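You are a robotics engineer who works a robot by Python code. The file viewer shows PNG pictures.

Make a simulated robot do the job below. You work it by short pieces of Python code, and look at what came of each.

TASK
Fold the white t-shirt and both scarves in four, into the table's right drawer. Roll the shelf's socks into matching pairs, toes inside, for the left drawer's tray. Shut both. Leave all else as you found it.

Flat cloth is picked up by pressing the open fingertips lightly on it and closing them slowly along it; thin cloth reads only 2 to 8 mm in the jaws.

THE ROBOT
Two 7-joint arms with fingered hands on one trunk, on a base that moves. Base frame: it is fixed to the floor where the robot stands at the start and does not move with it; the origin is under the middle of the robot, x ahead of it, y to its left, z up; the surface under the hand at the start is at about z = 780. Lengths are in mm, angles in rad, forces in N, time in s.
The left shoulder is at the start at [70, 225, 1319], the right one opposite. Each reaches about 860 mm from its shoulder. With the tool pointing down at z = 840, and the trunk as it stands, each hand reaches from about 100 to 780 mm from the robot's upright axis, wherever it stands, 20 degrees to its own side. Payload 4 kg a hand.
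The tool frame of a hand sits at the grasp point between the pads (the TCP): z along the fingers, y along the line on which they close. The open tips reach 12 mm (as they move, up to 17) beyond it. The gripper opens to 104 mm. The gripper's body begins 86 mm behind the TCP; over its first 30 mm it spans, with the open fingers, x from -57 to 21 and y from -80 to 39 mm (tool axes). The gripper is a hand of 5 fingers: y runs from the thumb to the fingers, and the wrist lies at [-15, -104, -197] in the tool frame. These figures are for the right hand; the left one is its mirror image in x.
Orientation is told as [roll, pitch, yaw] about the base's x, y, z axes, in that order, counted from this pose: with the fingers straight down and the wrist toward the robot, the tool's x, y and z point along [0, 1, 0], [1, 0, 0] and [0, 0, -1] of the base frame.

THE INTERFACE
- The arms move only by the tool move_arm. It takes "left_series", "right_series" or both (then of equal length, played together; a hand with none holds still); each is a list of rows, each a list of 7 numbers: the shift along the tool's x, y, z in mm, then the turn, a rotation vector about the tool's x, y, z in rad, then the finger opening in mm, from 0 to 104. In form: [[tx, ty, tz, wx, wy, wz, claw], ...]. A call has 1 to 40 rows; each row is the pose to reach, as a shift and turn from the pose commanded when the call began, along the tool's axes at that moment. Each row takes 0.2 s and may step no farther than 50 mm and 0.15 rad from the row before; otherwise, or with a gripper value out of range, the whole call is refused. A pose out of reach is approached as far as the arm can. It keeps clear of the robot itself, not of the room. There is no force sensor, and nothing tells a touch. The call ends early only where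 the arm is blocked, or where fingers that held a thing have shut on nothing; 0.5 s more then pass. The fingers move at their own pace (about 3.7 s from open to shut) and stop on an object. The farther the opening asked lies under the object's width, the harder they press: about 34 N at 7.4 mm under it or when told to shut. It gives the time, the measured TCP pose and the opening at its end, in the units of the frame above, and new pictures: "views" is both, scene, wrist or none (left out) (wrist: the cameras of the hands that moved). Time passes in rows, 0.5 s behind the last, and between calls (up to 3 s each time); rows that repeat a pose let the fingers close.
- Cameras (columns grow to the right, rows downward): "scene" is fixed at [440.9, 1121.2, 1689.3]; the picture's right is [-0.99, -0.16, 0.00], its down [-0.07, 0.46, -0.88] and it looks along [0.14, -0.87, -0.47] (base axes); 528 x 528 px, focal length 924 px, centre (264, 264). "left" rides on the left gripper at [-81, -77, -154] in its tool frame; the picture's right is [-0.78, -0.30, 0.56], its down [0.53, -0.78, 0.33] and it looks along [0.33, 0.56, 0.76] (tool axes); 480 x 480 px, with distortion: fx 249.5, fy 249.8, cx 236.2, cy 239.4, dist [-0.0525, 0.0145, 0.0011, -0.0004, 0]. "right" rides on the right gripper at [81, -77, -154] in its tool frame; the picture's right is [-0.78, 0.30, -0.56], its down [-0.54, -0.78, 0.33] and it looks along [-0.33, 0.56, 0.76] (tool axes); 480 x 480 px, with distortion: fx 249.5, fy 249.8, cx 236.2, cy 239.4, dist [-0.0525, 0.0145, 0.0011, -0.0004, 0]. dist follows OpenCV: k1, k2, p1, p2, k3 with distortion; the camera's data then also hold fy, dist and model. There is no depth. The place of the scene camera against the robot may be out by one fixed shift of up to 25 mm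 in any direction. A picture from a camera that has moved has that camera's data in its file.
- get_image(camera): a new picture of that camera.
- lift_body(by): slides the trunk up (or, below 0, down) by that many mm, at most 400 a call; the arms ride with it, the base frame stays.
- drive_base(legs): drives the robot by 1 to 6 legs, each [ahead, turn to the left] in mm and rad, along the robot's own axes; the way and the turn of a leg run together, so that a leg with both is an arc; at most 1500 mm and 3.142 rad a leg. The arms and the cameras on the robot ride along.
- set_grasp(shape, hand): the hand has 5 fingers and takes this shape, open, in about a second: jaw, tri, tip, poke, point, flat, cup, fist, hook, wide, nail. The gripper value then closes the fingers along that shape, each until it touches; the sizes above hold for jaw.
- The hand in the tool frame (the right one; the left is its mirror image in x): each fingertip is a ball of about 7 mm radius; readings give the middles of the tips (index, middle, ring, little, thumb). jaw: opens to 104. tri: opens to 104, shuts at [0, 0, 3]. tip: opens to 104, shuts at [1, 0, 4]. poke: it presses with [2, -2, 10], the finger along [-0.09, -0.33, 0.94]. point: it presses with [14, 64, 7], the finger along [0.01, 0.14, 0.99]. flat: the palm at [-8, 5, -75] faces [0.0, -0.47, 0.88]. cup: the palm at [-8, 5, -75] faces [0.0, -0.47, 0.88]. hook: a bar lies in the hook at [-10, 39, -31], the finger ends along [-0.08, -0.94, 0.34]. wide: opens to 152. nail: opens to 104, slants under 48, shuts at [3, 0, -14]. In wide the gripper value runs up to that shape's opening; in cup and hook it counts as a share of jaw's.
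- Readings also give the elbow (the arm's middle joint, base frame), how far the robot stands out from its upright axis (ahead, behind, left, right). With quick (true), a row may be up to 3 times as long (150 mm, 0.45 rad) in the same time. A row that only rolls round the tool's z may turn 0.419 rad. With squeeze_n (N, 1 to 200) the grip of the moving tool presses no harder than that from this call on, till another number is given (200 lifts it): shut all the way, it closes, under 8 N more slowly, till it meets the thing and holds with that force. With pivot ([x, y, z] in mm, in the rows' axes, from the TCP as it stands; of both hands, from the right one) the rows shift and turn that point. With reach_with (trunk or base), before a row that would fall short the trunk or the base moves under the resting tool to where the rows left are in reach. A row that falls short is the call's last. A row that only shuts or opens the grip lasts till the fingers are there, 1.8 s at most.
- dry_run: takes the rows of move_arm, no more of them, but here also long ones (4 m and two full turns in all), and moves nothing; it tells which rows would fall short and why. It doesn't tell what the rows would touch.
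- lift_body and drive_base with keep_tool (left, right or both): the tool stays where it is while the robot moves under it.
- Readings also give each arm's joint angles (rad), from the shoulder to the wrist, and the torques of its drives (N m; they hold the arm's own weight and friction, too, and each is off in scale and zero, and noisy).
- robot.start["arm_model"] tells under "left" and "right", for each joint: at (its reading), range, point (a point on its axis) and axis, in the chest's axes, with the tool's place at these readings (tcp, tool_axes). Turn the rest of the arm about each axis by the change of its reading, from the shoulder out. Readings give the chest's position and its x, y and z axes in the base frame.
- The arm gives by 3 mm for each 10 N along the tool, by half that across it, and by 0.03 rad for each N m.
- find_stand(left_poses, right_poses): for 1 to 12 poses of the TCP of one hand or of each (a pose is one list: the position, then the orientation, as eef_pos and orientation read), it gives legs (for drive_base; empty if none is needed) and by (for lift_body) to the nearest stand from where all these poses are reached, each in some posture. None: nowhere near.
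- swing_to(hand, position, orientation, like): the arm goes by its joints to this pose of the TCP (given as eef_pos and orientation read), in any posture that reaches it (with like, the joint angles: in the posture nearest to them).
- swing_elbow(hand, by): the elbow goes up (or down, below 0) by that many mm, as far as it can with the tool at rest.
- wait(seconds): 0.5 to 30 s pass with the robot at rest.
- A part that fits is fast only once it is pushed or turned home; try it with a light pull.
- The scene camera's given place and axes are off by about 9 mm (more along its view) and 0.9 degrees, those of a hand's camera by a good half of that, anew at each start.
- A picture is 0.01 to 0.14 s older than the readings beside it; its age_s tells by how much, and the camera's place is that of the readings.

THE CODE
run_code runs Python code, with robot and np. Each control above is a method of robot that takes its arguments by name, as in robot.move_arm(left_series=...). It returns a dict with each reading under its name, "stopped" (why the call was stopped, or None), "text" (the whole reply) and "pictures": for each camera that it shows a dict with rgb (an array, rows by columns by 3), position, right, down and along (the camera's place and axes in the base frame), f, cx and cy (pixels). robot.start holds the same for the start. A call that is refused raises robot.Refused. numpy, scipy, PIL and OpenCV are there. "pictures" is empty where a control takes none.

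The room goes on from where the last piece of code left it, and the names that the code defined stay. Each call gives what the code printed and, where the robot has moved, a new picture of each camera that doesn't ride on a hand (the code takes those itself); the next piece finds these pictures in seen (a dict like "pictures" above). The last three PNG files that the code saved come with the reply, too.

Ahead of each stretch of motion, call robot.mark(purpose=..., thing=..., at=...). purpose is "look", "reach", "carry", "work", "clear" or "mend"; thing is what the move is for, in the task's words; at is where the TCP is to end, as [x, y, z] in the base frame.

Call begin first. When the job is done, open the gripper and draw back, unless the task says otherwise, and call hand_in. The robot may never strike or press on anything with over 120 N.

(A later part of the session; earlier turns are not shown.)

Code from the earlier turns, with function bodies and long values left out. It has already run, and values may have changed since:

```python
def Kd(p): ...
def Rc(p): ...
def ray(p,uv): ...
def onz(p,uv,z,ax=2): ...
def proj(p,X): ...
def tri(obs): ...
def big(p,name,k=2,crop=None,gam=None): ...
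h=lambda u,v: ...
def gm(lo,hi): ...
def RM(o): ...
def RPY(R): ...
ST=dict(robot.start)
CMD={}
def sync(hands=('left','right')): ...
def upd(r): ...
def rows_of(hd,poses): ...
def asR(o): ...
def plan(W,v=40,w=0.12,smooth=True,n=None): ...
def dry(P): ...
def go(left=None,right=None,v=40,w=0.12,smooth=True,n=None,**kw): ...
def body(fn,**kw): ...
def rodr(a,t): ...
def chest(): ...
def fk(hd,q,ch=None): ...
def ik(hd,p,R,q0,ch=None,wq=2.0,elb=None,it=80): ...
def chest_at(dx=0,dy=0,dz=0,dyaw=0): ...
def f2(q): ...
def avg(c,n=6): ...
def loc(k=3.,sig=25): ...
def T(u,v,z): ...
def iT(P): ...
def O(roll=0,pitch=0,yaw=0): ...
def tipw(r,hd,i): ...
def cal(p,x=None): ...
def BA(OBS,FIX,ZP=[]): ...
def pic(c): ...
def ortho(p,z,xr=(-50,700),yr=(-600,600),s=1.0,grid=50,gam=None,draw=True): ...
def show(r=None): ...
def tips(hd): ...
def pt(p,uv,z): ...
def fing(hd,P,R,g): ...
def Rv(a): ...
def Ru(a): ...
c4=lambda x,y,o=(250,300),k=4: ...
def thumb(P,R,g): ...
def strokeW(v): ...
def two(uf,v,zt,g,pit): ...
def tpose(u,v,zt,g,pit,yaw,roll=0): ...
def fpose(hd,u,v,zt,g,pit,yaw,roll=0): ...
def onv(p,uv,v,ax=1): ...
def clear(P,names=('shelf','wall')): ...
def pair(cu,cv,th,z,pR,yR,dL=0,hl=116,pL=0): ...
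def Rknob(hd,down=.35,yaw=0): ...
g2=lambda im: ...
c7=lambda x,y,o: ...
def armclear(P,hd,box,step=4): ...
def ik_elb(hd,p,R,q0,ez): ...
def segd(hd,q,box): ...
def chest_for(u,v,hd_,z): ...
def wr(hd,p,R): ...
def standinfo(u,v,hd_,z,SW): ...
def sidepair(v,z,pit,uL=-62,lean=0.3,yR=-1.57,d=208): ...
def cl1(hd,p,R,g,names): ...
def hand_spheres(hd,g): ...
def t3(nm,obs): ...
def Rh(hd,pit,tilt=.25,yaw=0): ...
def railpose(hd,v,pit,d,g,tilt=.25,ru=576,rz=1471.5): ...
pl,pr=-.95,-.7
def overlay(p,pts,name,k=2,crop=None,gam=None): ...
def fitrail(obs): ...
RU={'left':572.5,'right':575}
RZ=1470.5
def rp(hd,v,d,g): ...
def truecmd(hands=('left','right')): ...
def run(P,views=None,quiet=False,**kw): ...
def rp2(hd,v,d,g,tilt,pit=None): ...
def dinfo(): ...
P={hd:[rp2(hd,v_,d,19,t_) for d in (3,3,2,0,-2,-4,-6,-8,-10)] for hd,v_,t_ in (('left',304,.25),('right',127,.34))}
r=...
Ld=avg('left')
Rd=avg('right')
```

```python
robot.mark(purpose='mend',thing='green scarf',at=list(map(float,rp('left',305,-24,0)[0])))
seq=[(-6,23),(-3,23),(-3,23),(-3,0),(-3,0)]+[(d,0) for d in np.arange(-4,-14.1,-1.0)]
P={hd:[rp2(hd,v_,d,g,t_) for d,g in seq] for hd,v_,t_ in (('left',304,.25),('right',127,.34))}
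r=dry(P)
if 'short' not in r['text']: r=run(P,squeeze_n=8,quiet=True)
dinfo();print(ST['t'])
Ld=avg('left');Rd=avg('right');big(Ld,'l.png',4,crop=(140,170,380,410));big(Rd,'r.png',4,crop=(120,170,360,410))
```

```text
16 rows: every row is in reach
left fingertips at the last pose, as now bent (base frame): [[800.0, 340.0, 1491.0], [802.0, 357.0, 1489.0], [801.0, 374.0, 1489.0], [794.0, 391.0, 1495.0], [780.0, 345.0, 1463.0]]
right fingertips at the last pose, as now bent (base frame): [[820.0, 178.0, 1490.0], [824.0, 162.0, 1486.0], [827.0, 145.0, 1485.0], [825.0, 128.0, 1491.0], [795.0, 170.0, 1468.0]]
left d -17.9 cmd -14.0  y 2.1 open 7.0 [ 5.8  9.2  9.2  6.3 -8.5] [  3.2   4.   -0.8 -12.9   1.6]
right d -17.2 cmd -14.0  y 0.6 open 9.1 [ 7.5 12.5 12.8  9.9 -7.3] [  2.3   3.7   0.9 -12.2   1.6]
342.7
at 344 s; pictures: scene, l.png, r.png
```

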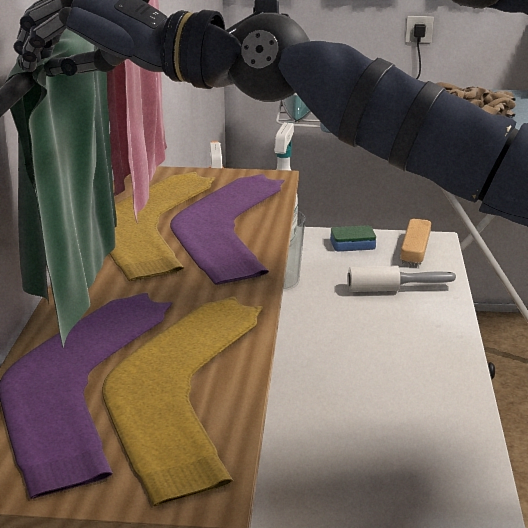

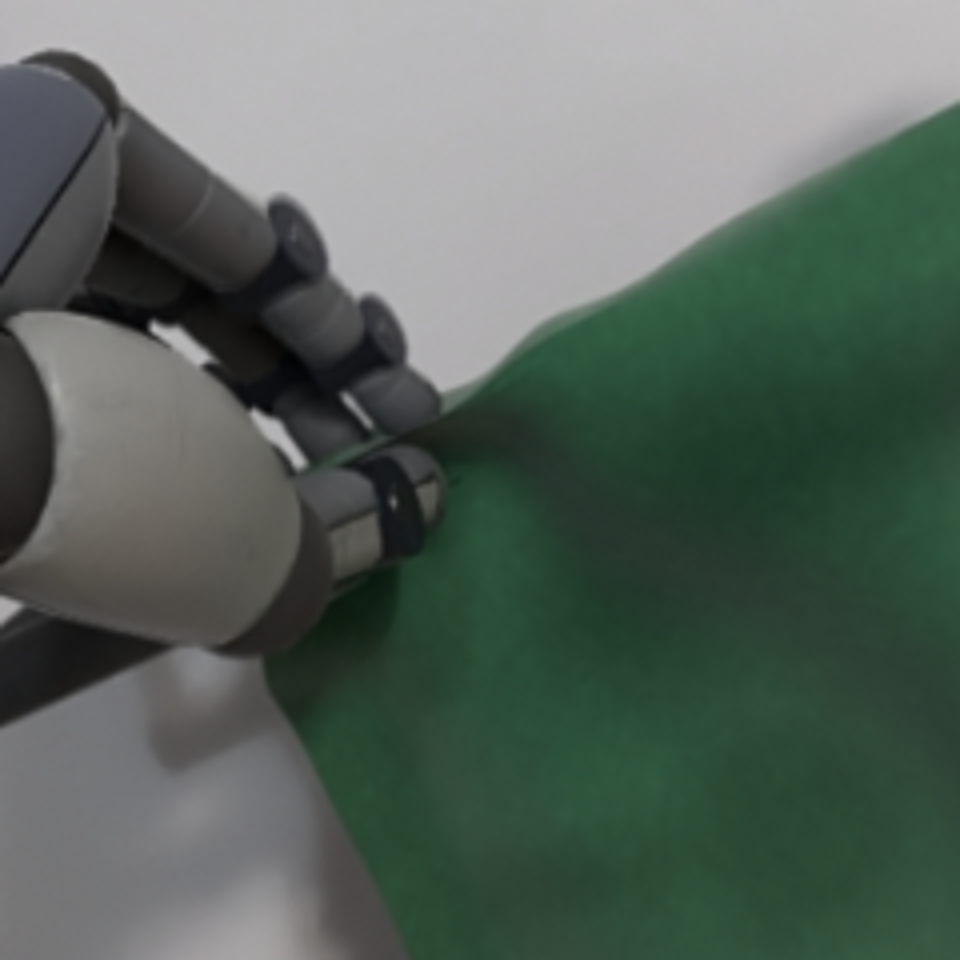

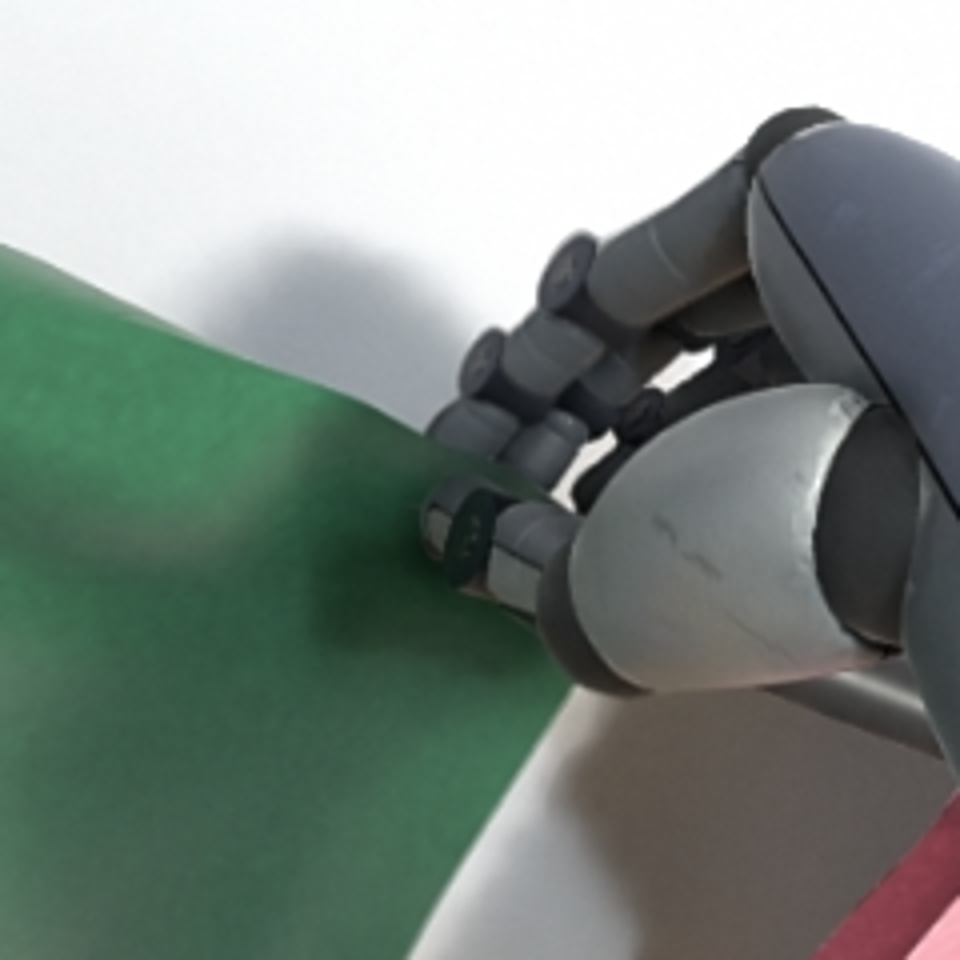

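```python
robot.mark(purpose='carry',thing='green scarf',at=list(map(float,rp('left',305,-50,0)[0])))
seq=[(d,0) for d in (-15,-16,-17,-18,-19,-20,-22,-25,-30,-38,-50)]
P={hd:[rp2(hd,v_,d,g,t_) for d,g in seq] for hd,v_,t_ in (('left',304,.25),('right',127,.34))}
r=dry(P)
if 'short' not in r['text']: r=run(P,squeeze_n=20,quiet=True)
dinfo();print(ST['t'])
Ld=avg('left');Rd=avg('right');big(Ld,'l.png',2);big(Rd,'r.png',2)
```

```text
11 rows: every row is in reach
left fingertips at the last pose, as now bent (base frame): [[764.0, 338.0, 1503.0], [768.0, 355.0, 1503.0], [767.0, 371.0, 1503.0], [757.0, 389.0, 1506.0], [755.0, 342.0, 1492.0]]
right fingertips at the last pose, as now bent (base frame): [[788.0, 175.0, 1512.0], [797.0, 160.0, 1510.0], [800.0, 143.0, 1509.0], [795.0, 125.0, 1512.0], [779.0, 169.0, 1503.0]]
left d -49.7 cmd -50.0  y 0.7 open 0.0 [ 5.5  4.2  5.5  6.3 -6.2] [  5.2   5.   -0.3 -12.9   2.9]
right d -50.3 cmd -50.0  y 0.4 open 0.9 [ 6.9  8.1  7.4  7.  -3.5] [  3.3   4.1  -1.  -13.1   2. ]
347.7
at 349 s; pictures: scene, l.png, r.png
```

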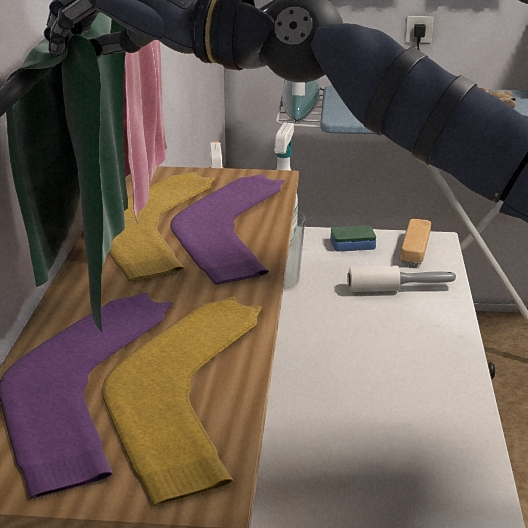

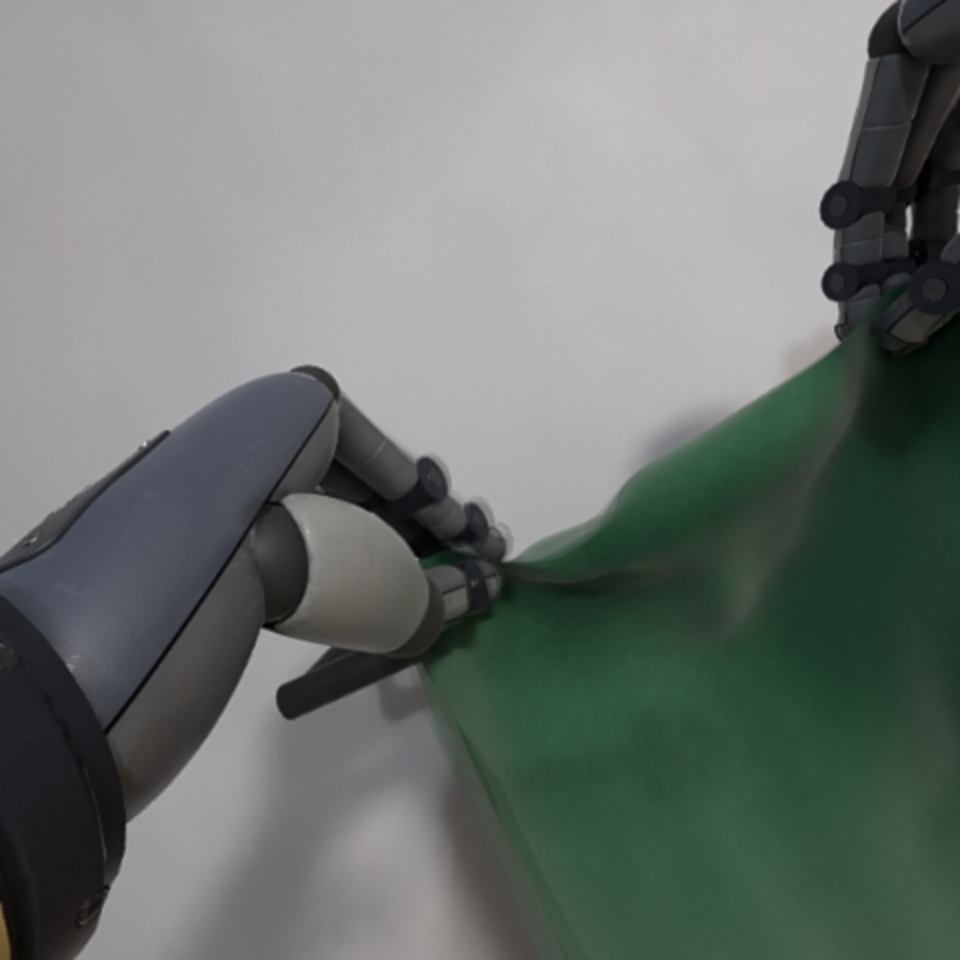

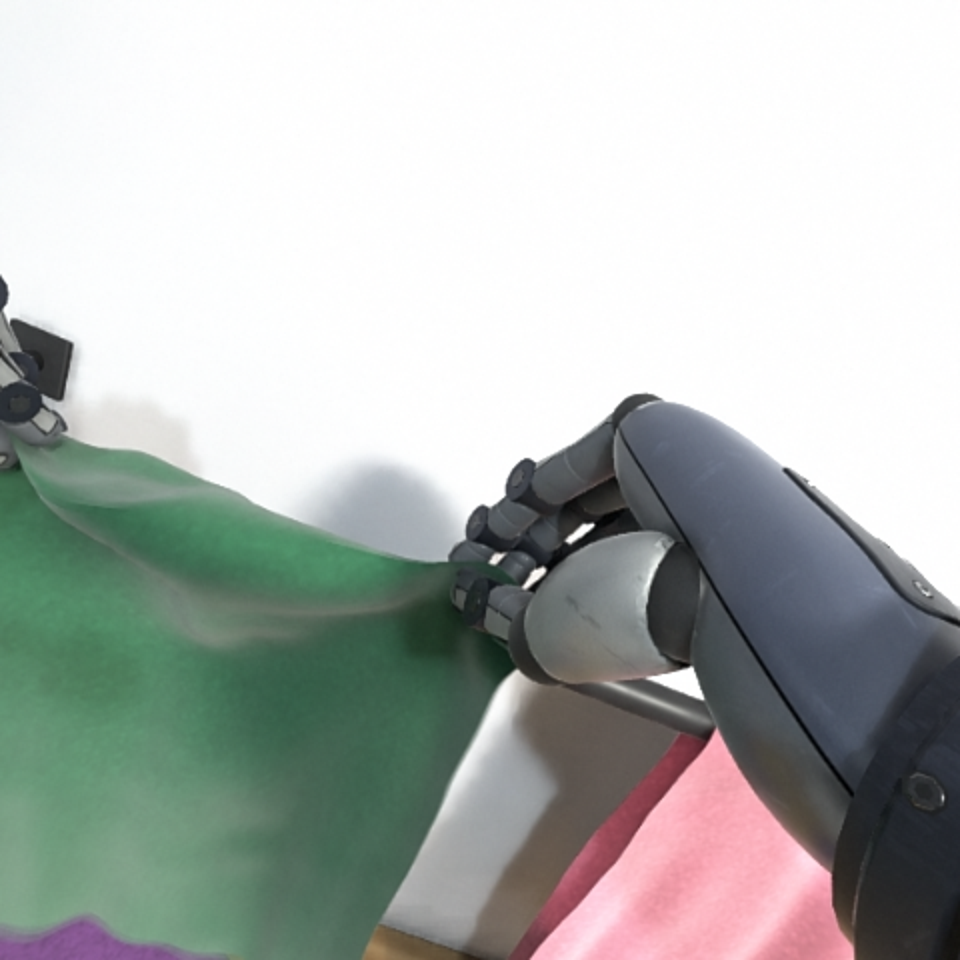

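```python
robot.mark(purpose='carry',thing='green scarf',at=list(map(float,T(240,305,1530))))
P=plan({'left':[(T(480,306,1530),Rh('left',-.8,.27),0)],'right':[(T(480,124,1530),Rh('right',-.7,.34),0)]},v=14)
r=dry(P)
if 'short' not in r['text']:
    r=run(P,quiet=True); print(ST['left_opening'],ST['right_opening'])
    if not r.get('early'): r=body('drive_base',legs=[[-240,0]])
Ld=avg('left');Rd=avg('right');big(Ld,'l.png',2);big(Rd,'r.png',2);S=avg('scene')
```

```text
5 rows: every row is in reach
left fingertips at the last pose, as now bent (base frame): [[712.0, 335.0, 1531.0], [714.0, 352.0, 1528.0], [713.0, 370.0, 1529.0], [707.0, 387.0, 1535.0], [704.0, 342.0, 1523.0]]
right fingertips at the last pose, as now bent (base frame): [[726.0, 169.0, 1533.0], [732.0, 151.0, 1529.0], [733.0, 135.0, 1528.0], [730.0, 116.0, 1532.0], [718.0, 163.0, 1526.0]]
0.0 0.9
left uvz [ 247.6  305.3 1527.3] cmd [ 247.6  305.3 1527.3] rpy [-0.27, -0.8, 0.0] open 0.0 elbow [-215.4  516.8 1430. ] q [1.48, 0.9, -0.99, 1.44, 0.98, -0.64, 0.61]
right uvz [ 247.3  122.7 1526.6] cmd [ 247.3  122.7 1526.6] rpy [0.34, -0.7, -0.0] open 0.8 elbow [-116.  -179.7 1531. ] q [1.85, 0.05, -1.5, 1.1, 0.64, -0.89, 1.38]
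t 354.0 base uv [-505.2   45.5] hd 0.000 chest z 1441.0 out [780.0, 270.0, 520.0, 330.0]
at 357 s; pictures: scene, l.png, r.png
```

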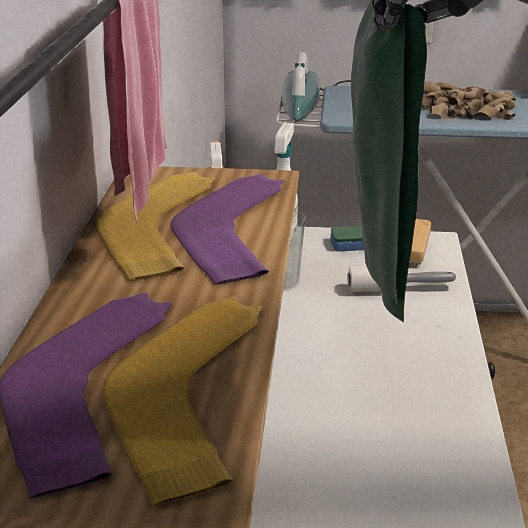

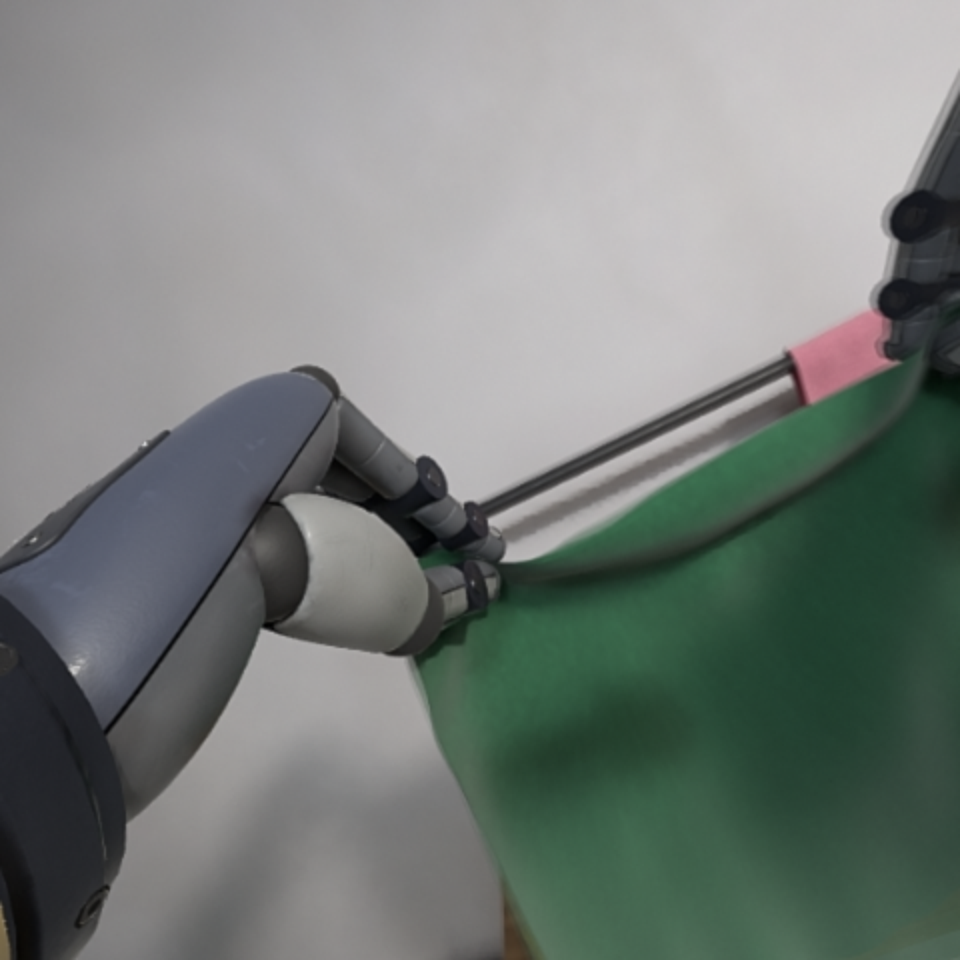

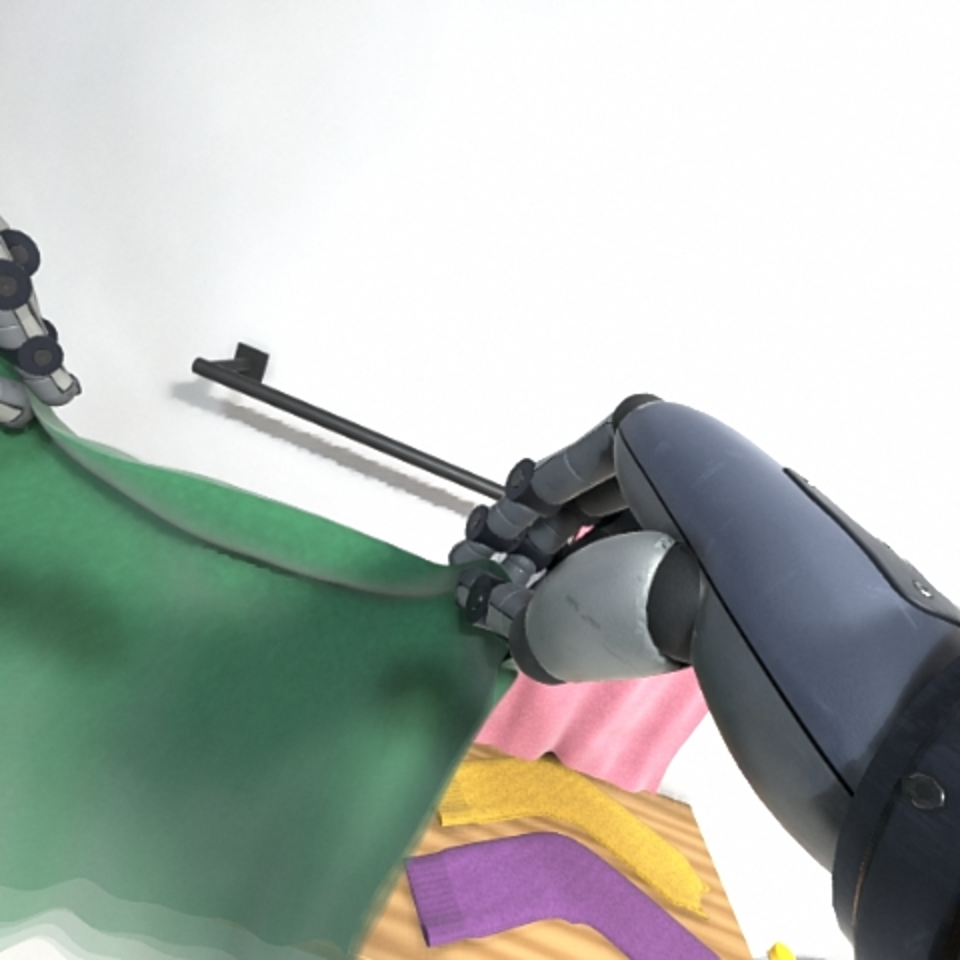

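```python
S=avg('scene');big(S,'s.png',4,crop=(310,0,470,340),gam=lambda a:(255*(a/255.)**.5).astype(np.uint8))
Ld=avg('left');Rd=avg('right');big(Ld,'l.png',2);big(Rd,'r.png',2)
print(onv(S,(403,321),340,1),onv(S,(380,290),340,1),proj(S,np.array(ST['left_eef_pos'])))
```

```text
[ 213.8  340.  1239.6] [ 238.1  340.  1273.2] [384.5  16.2]
at 357 s; pictures: s.png, l.png, r.png
```

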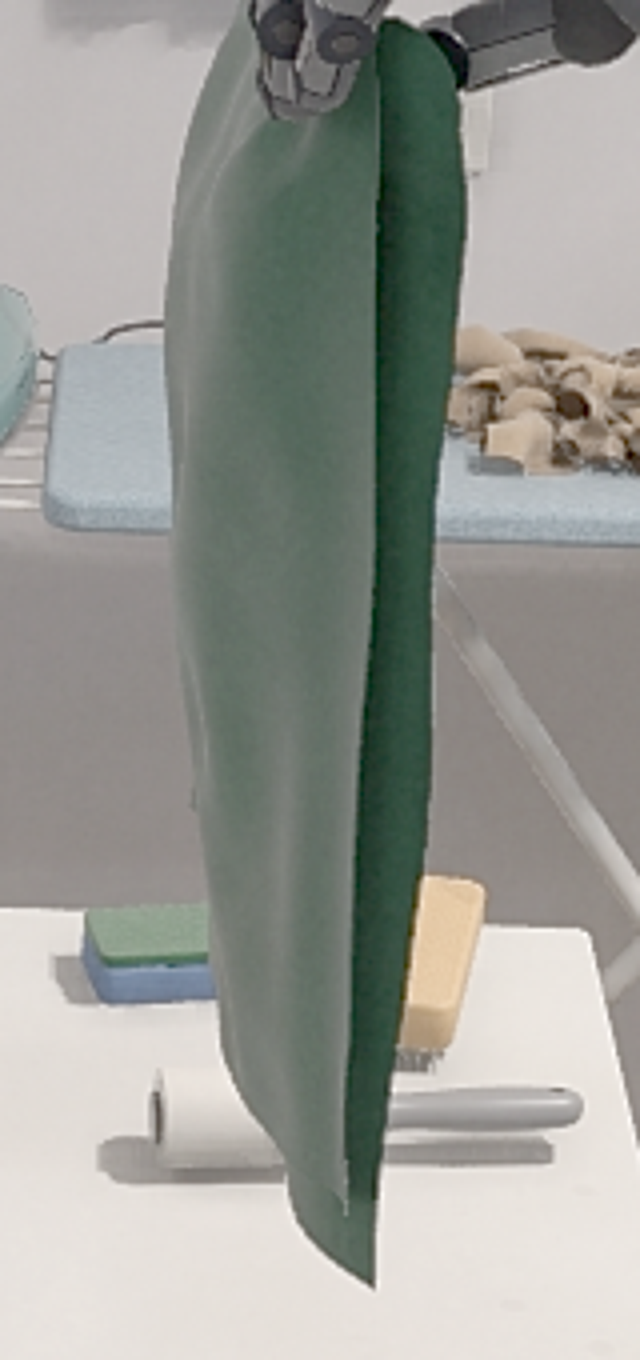

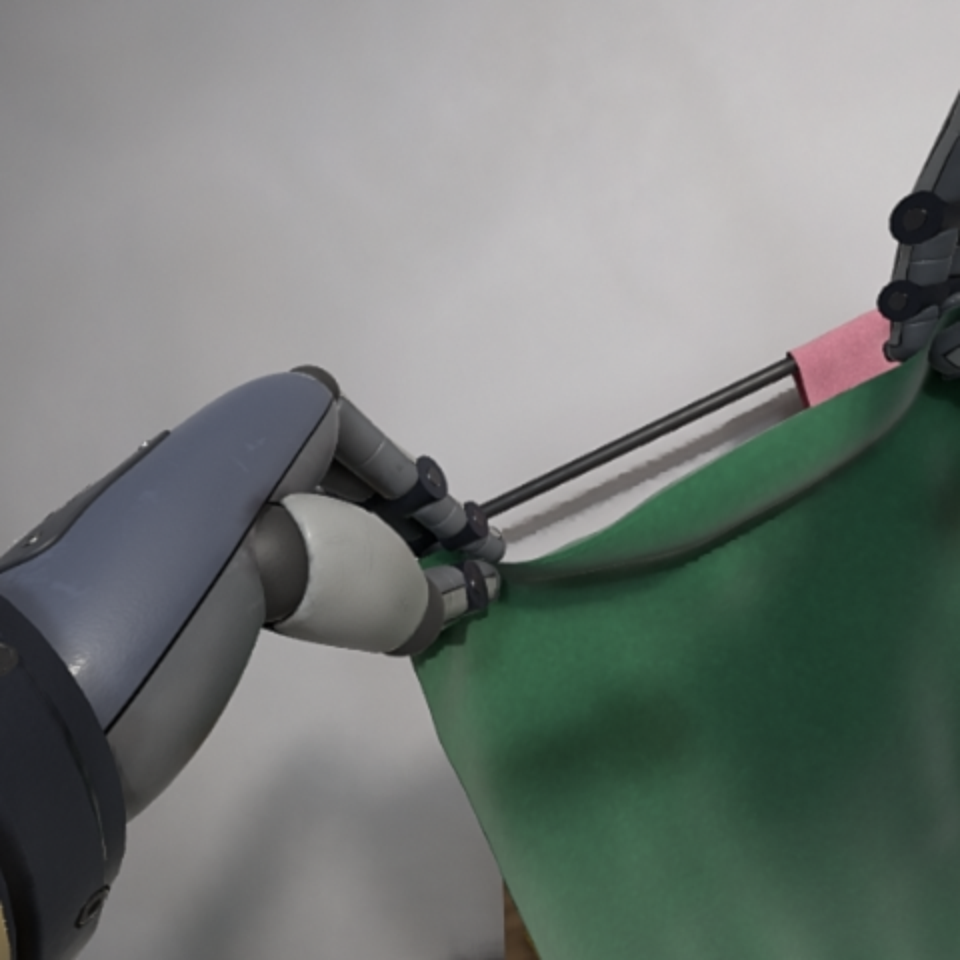

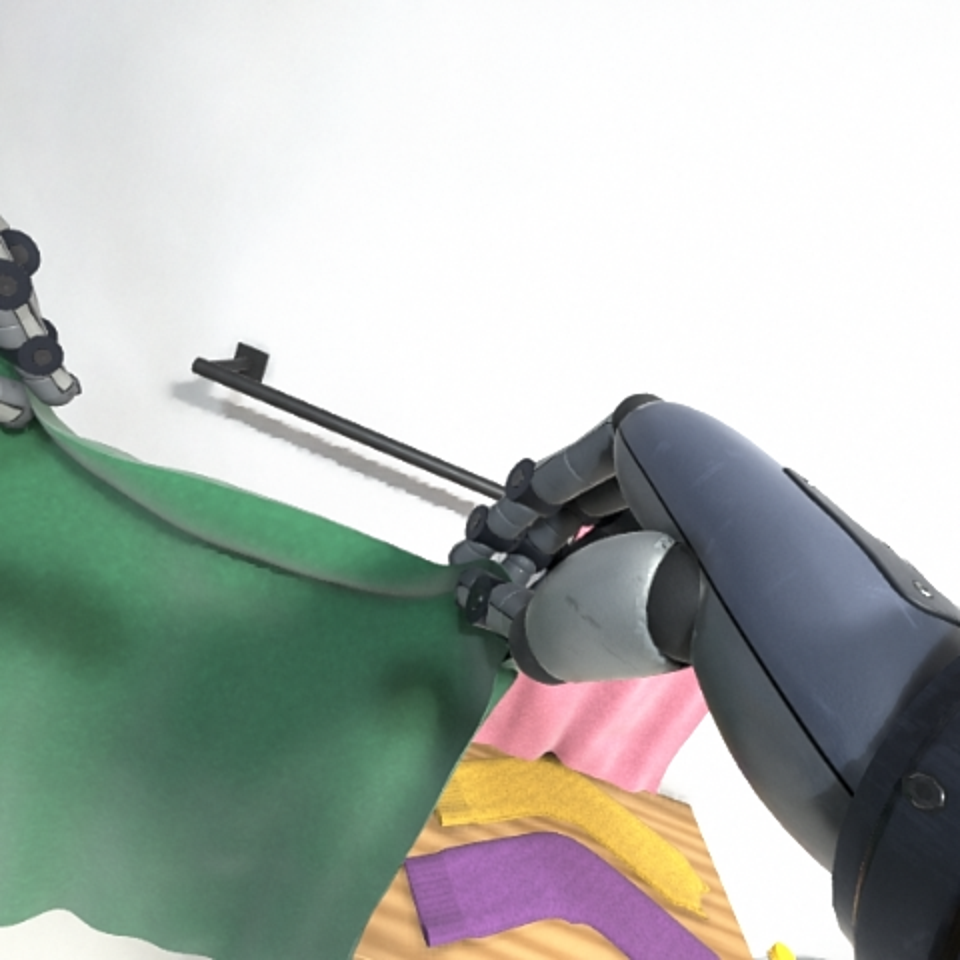

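```python
robot.mark(purpose='carry',thing='green scarf',at=list(map(float,T(35,71,954))))
r=body('lift_body',by=-170)
def both(u,vc,z,pit,g=0,sep=183,tilt=.26): return {'left':(T(u,vc+sep/2,z),Rh('left',pit,tilt),g),'right':(T(u,vc-sep/2,z),Rh('right',pit,tilt),g)}
def W2(ws): return {hd:[w[hd] for w in ws] for hd in('left','right')}
vc=-20
A=[both(270,90,1220,-.72),both(290,vc,1095,-.7),both(270,vc,1058,-.7),both(170,vc,1012,-.65),both(35,vc,954,-.5)]
B=[both(25,vc,925,-.4),both(50,vc,890,-.25),both(95,vc,845,-.08),both(135,vc,813,.08),both(148,vc,801,.12)]
P=plan(W2(A+B),v=[32,28,12,18,18,12,12,14,12,8]);clear(P,('shelf','table'));r=dry(P)
P=plan(W2(A),v=[32,28,12,18,18])
if 'short' not in r['text']: r=run(P)
S=avg('scene');Ld=avg('left');Rd=avg('right');big(Ld,'l.png',2);big(Rd,'r.png',2);big(S,'s.png',4,crop=(300,280,528,528))
```

```text
left uvz [ 241.4  306.8 1362.7] cmd [ 241.4  306.8 1362.7] rpy [-0.27, -0.81, 0.0] open 0.0 elbow [-215.4  516.8 1260. ] q [1.48, 0.9, -0.99, 1.45, 0.96, -0.65, 0.63]
right uvz [ 240.2  123.2 1360.8] cmd [ 240.2  123.2 1360.8] rpy [0.34, -0.7, -0.0] open 0.8 elbow [-116.3 -183.7 1362. ] q [1.85, 0.07, -1.5, 1.11, 0.64, -0.9, 1.38]
t 359.6 base uv [-505.4   45.5] hd 0.000 chest z 1271.4 out [770.0, 270.0, 520.0, 330.0]
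clearance {'left-shelf': (47.2, 12, 18), 'left-table': (5.3, 47, 18), 'right-shelf': (47.2, 12, 18), 'right-table': (5.3, 47, 18), 'hands': (57.6, 9)}
47 rows: every row is in reach
left fingertips at the last pose, as now bent (base frame): [[396.0, 73.0, 798.0], [394.0, 91.0, 793.0], [393.0, 108.0, 795.0], [394.0, 126.0, 802.0], [384.0, 81.0, 799.0]]
right fingertips at the last pose, as now bent (base frame): [[414.0, -92.0, 797.0], [414.0, -112.0, 793.0], [416.0, -127.0, 793.0], [418.0, -146.0, 801.0], [405.0, -101.0, 800.0]]
left uvz [ 33.9  70.6 955. ] cmd [ 35.   71.5 954. ] rpy [-0.26, -0.5, 0.0] open 0.0 elbow [-280.6  437.6 1030. ] q [0.54, 0.59, -1.09, 2.05, -0.25, -1.07, 1.41]
right uvz [  36.5 -111.9  952.9] cmd [  35.  -111.5  954. ] rpy [0.25, -0.5, 0.01] open 0.8 elbow [-259.6 -432.5 1142. ] q [0.94, 0.92, -1.53, 2.11, -0.21, -0.99, 1.76]
t 366.9 base uv [-505.4   45.5] hd 0.000 chest z 1270.7 out [570.0, 270.0, 450.0, 570.0]
at 367 s; pictures: scene, l.png, r.png, s.png
```

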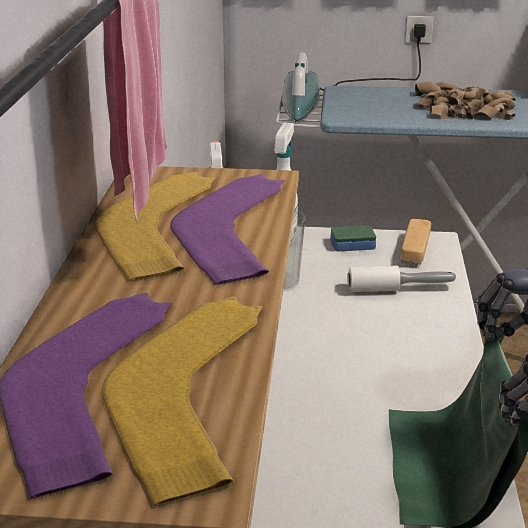

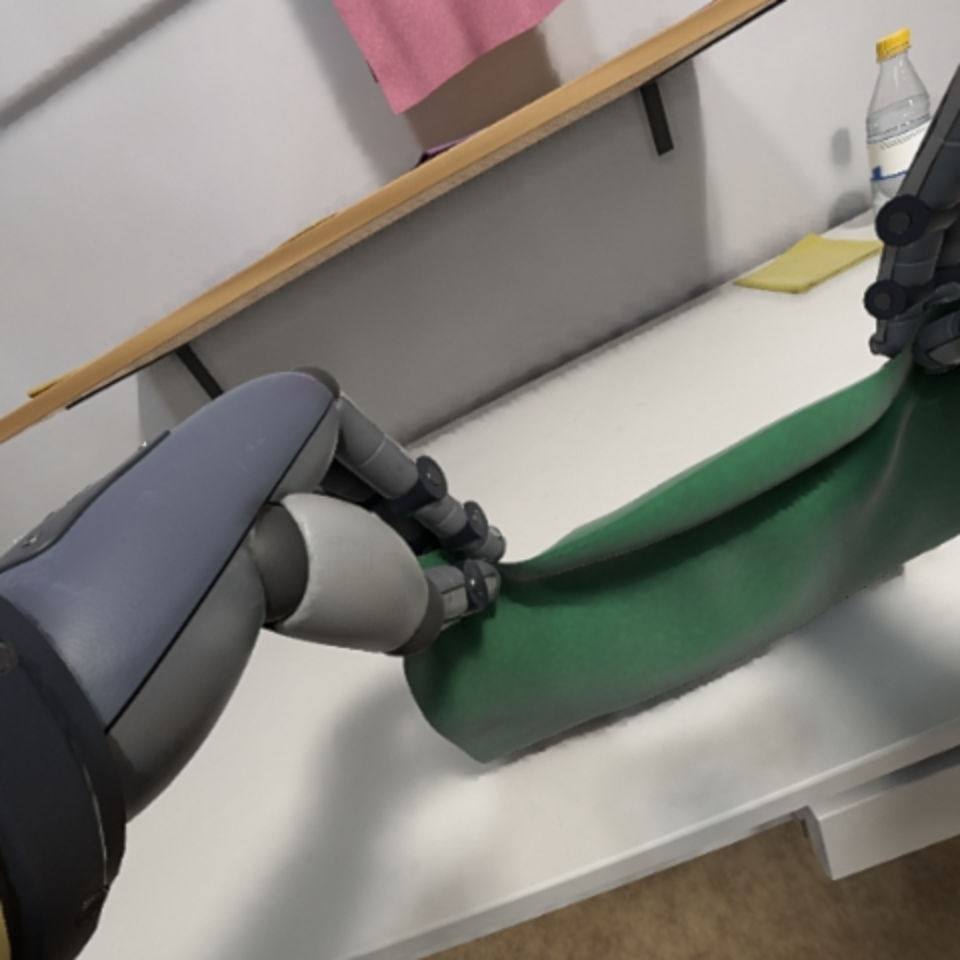

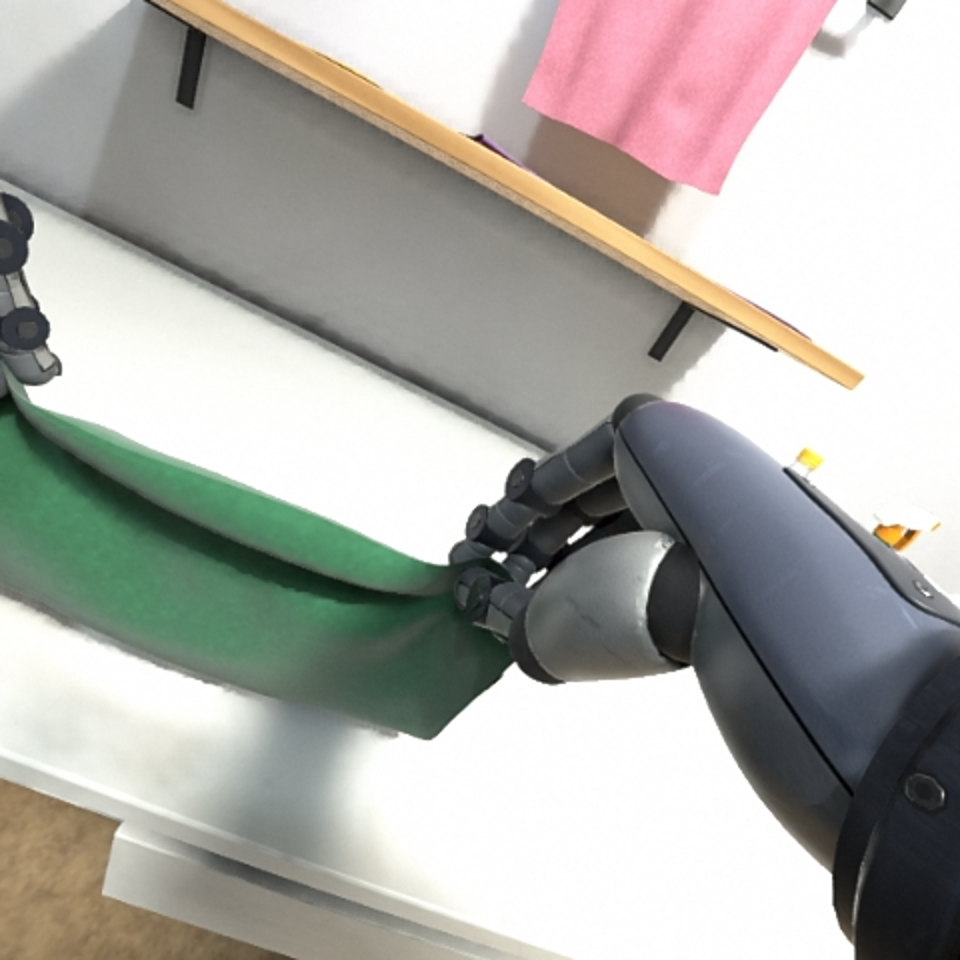

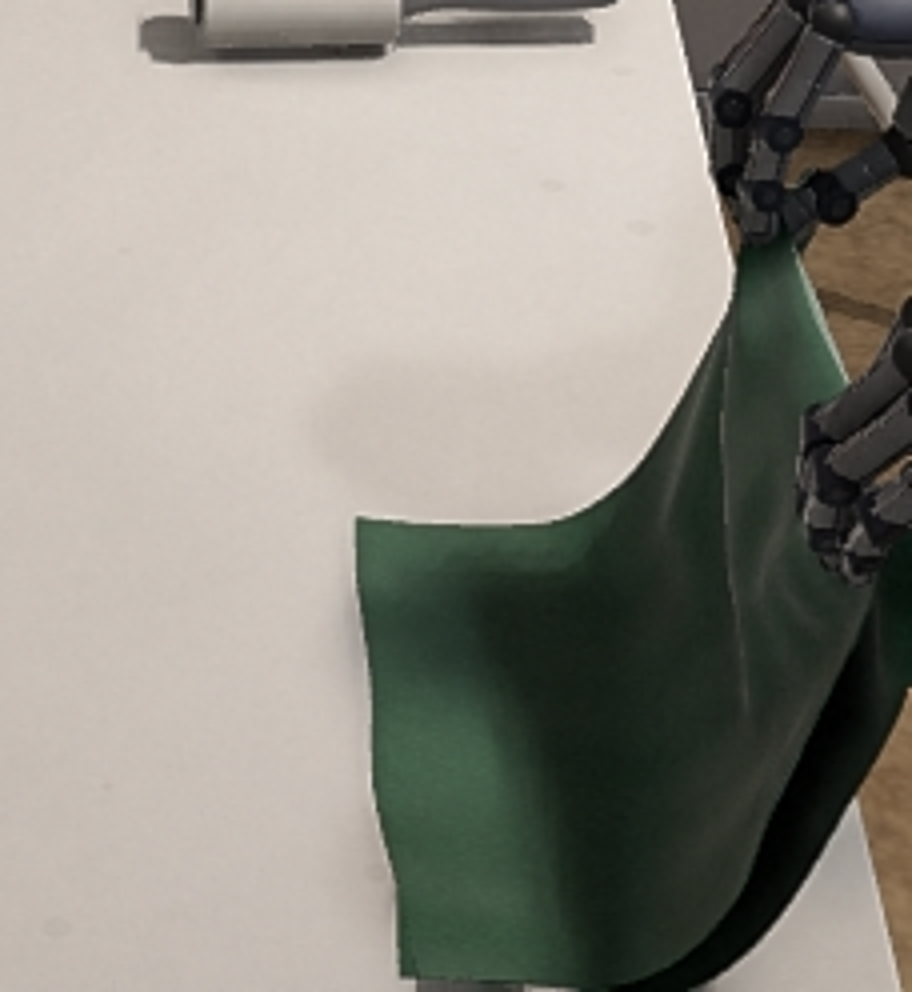

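```python
e1=pt(S,(300+357/4,280+517/4),784); e2=pt(S,(300+400/4,280+975/4),784); print(e1,e2, pt(S,(300+900/4,280+990/4),780),pt(S,(300+680/4,280+20/4),780))
ue=(e1[0]+e2[0])/2; print(ue)
```

```text
[ 185.8 -137.9  784. ] [178.6 130.5 784. ] [  3.7 118.2 780. ] [   5.  -591.8  780. ]
182.2012021456025
at 367 s; pictures: none, as the robot has not moved
```

```python
robot.mark(purpose='work',thing='green scarf',at=list(map(float,T(168,71,801))))
B=[both(42,vc,922,-.4),both(70,vc,886,-.25),both(115,vc,843,-.08),both(155,vc,813,.08),both(168,vc,802,.12)]
P=plan(W2(B),v=[12,12,14,12,8]);clear(P,('shelf','table'));r=dry(P)
if 'short' not in r['text']: r=run(P)
S=avg('scene');Ld=avg('left');Rd=avg('right');big(Ld,'l.png',2);big(Rd,'r.png',2);big(S,'s.png',4,crop=(300,280,528,528))
```

```text
clearance {'left-shelf': (225.2, 18, 45), 'left-table': (6.3, 18, 18), 'right-shelf': (225.2, 18, 45), 'right-table': (6.3, 18, 18), 'hands': (57.6, 1)}
18 rows: every row is in reach
left fingertips at the last pose, as now bent (base frame): [[415.0, 75.0, 799.0], [414.0, 92.0, 794.0], [412.0, 110.0, 796.0], [414.0, 128.0, 803.0], [404.0, 82.0, 800.0]]
right fingertips at the last pose, as now bent (base frame): [[435.0, -91.0, 798.0], [434.0, -111.0, 794.0], [436.0, -126.0, 794.0], [438.0, -144.0, 802.0], [425.0, -99.0, 801.0]]
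left uvz [166.4  69.6 802.3] cmd [168.   71.5 802. ] rpy [-0.26, 0.12, -0.0] open 0.0 elbow [-172.7  313.  1070. ] q [0.89, 0.19, -1.09, 0.88, 0.73, -0.79, 0.77]
right uvz [ 168.5 -113.3  800.5] cmd [ 168.  -111.5  802. ] rpy [0.26, 0.12, 0.0] open 0.0 elbow [-140.7 -293.2 1163. ] q [1.25, 0.4, -1.91, 0.96, 1.28, -0.48, 0.94]
t 371.8 base uv [-505.4   45.5] hd 0.000 chest z 1271.0 out [720.0, 270.0, 330.0, 440.0]
at 372 s; pictures: scene, l.png, r.png, s.png
```

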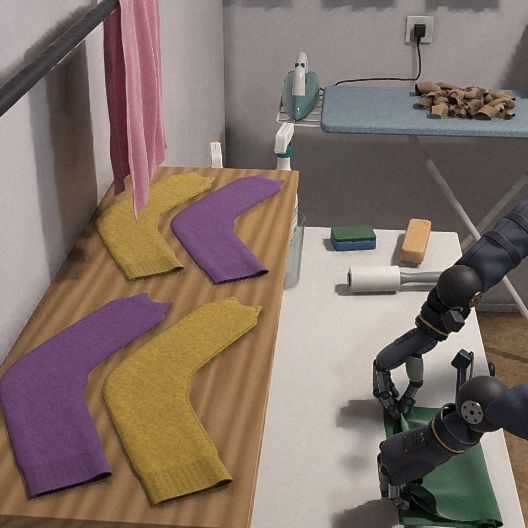

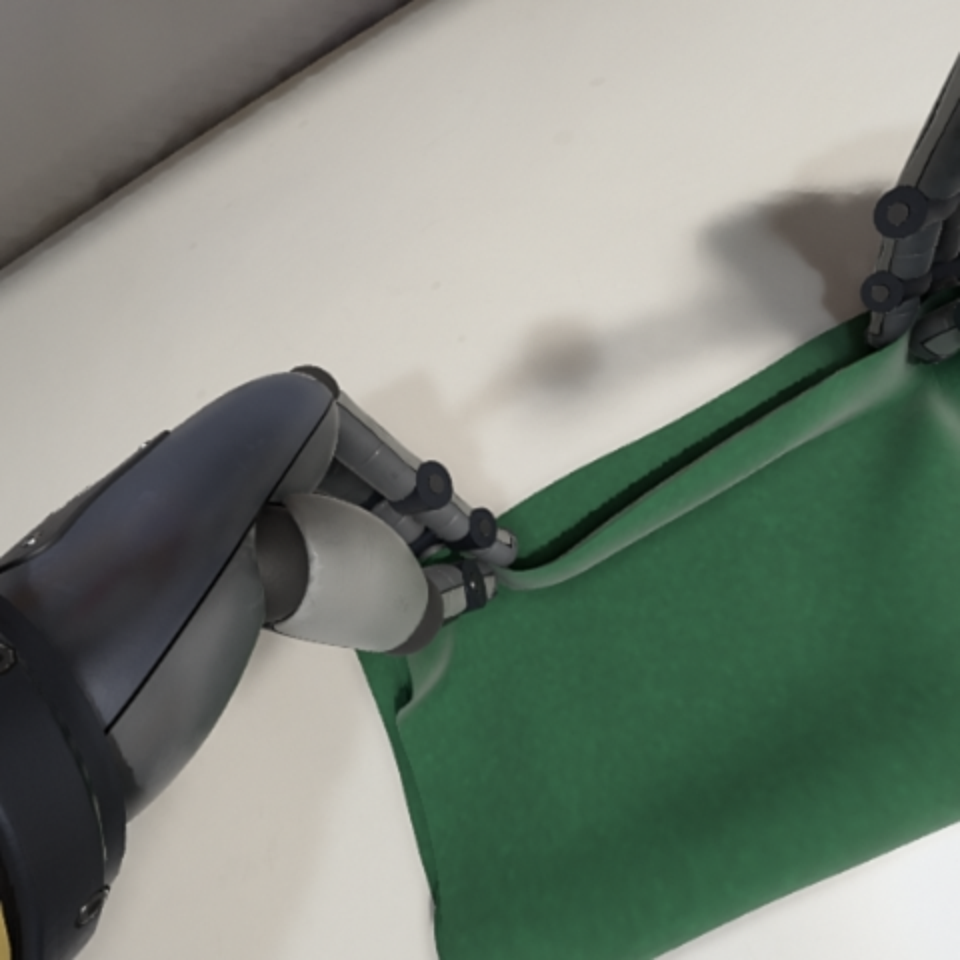

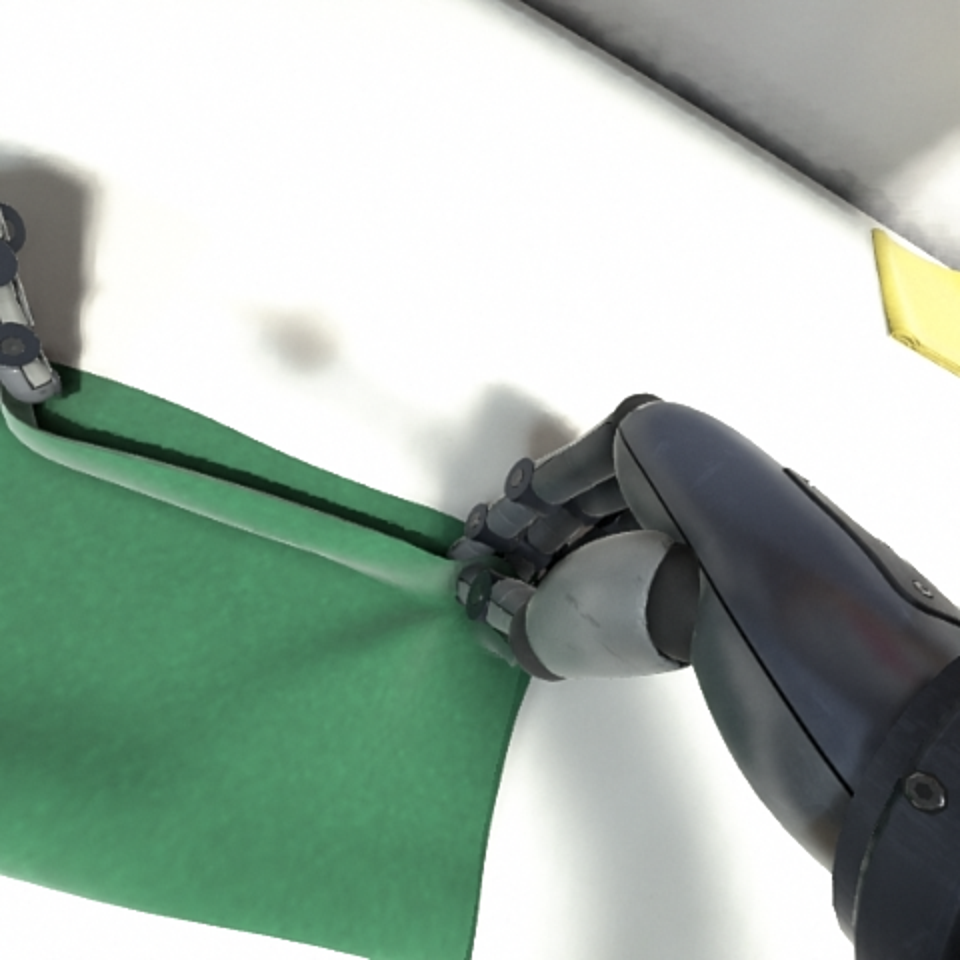

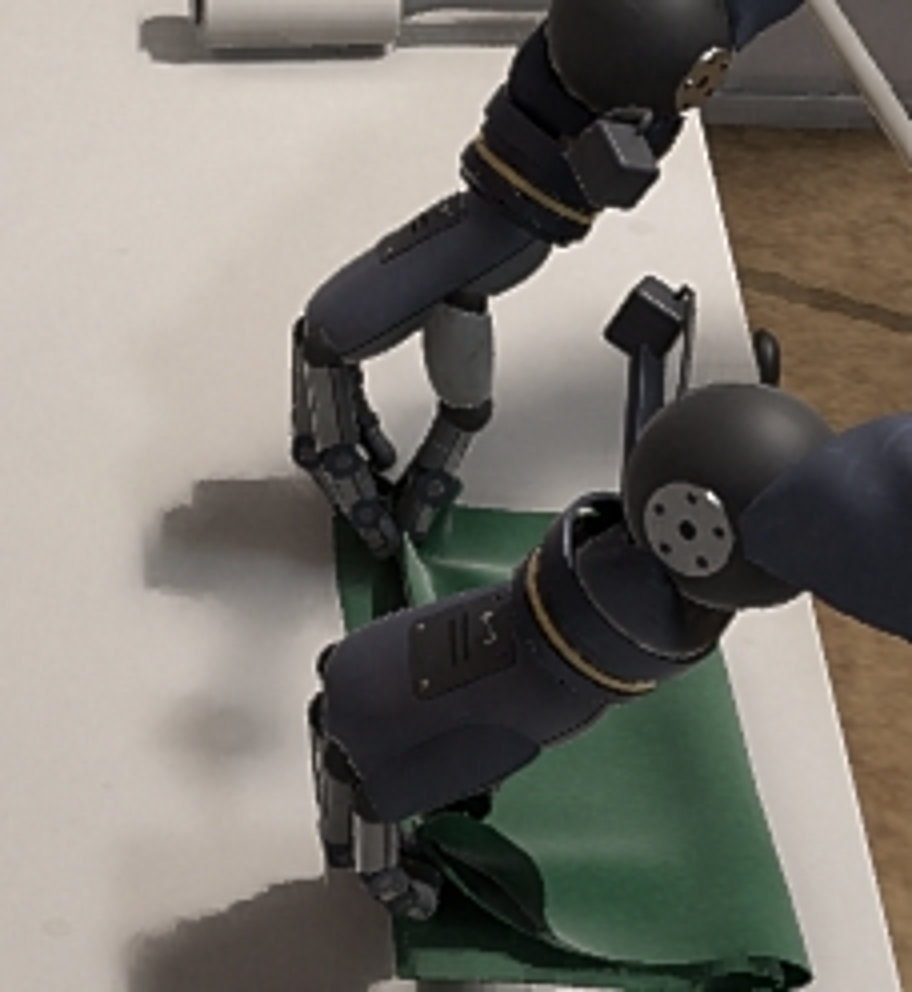

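```python
robot.mark(purpose='clear',thing='green scarf',at=list(map(float,T(170,71,850))))
B=[both(180,vc,802,.42),both(180,vc,802,.42,g=30),both(190,vc,804,.3,g=40),both(175,vc,850,0,g=70)]
P=plan(W2(B),v=[8,8,8,16],w=.1,n=[0,4,2,0]);clear(P,('shelf','table'));r=dry(P)
if 'short' not in r['text']: r=run(P)
S=avg('scene');Ld=avg('left');Rd=avg('right');big(Ld,'l.png',2);big(Rd,'r.png',2);big(S,'s.png',4,crop=(300,280,528,528))
```

```text
clearance {'left-shelf': (156.1, 7, 53), 'left-table': (-1.2, 8, 18), 'right-shelf': (156.1, 7, 53), 'right-table': (-1.2, 8, 18), 'hands': (57.6, 1)}
13 rows: left hand would fall short: row 3, 4, 5, 6, 7, 8, 9 (row 3: the arm is stretched; short by 2.0 mm and 0.07 rad; another posture of the arm reaches the last pose; with reach_with the robot looks for a place from which the rows are in reach)
left fingertips at the last pose, as now bent (base frame): [[419.0, 71.0, 851.0], [422.0, 94.0, 842.0], [420.0, 111.0, 844.0], [421.0, 128.0, 852.0], [412.0, 83.0, 848.0]]
right fingertips at the last pose, as now bent (base frame): [[442.0, -90.0, 847.0], [441.0, -109.0, 843.0], [444.0, -125.0, 843.0], [445.0, -144.0, 851.0], [434.0, -97.0, 849.0]]
at 372 s; pictures: scene, l.png, r.png, s.png
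```

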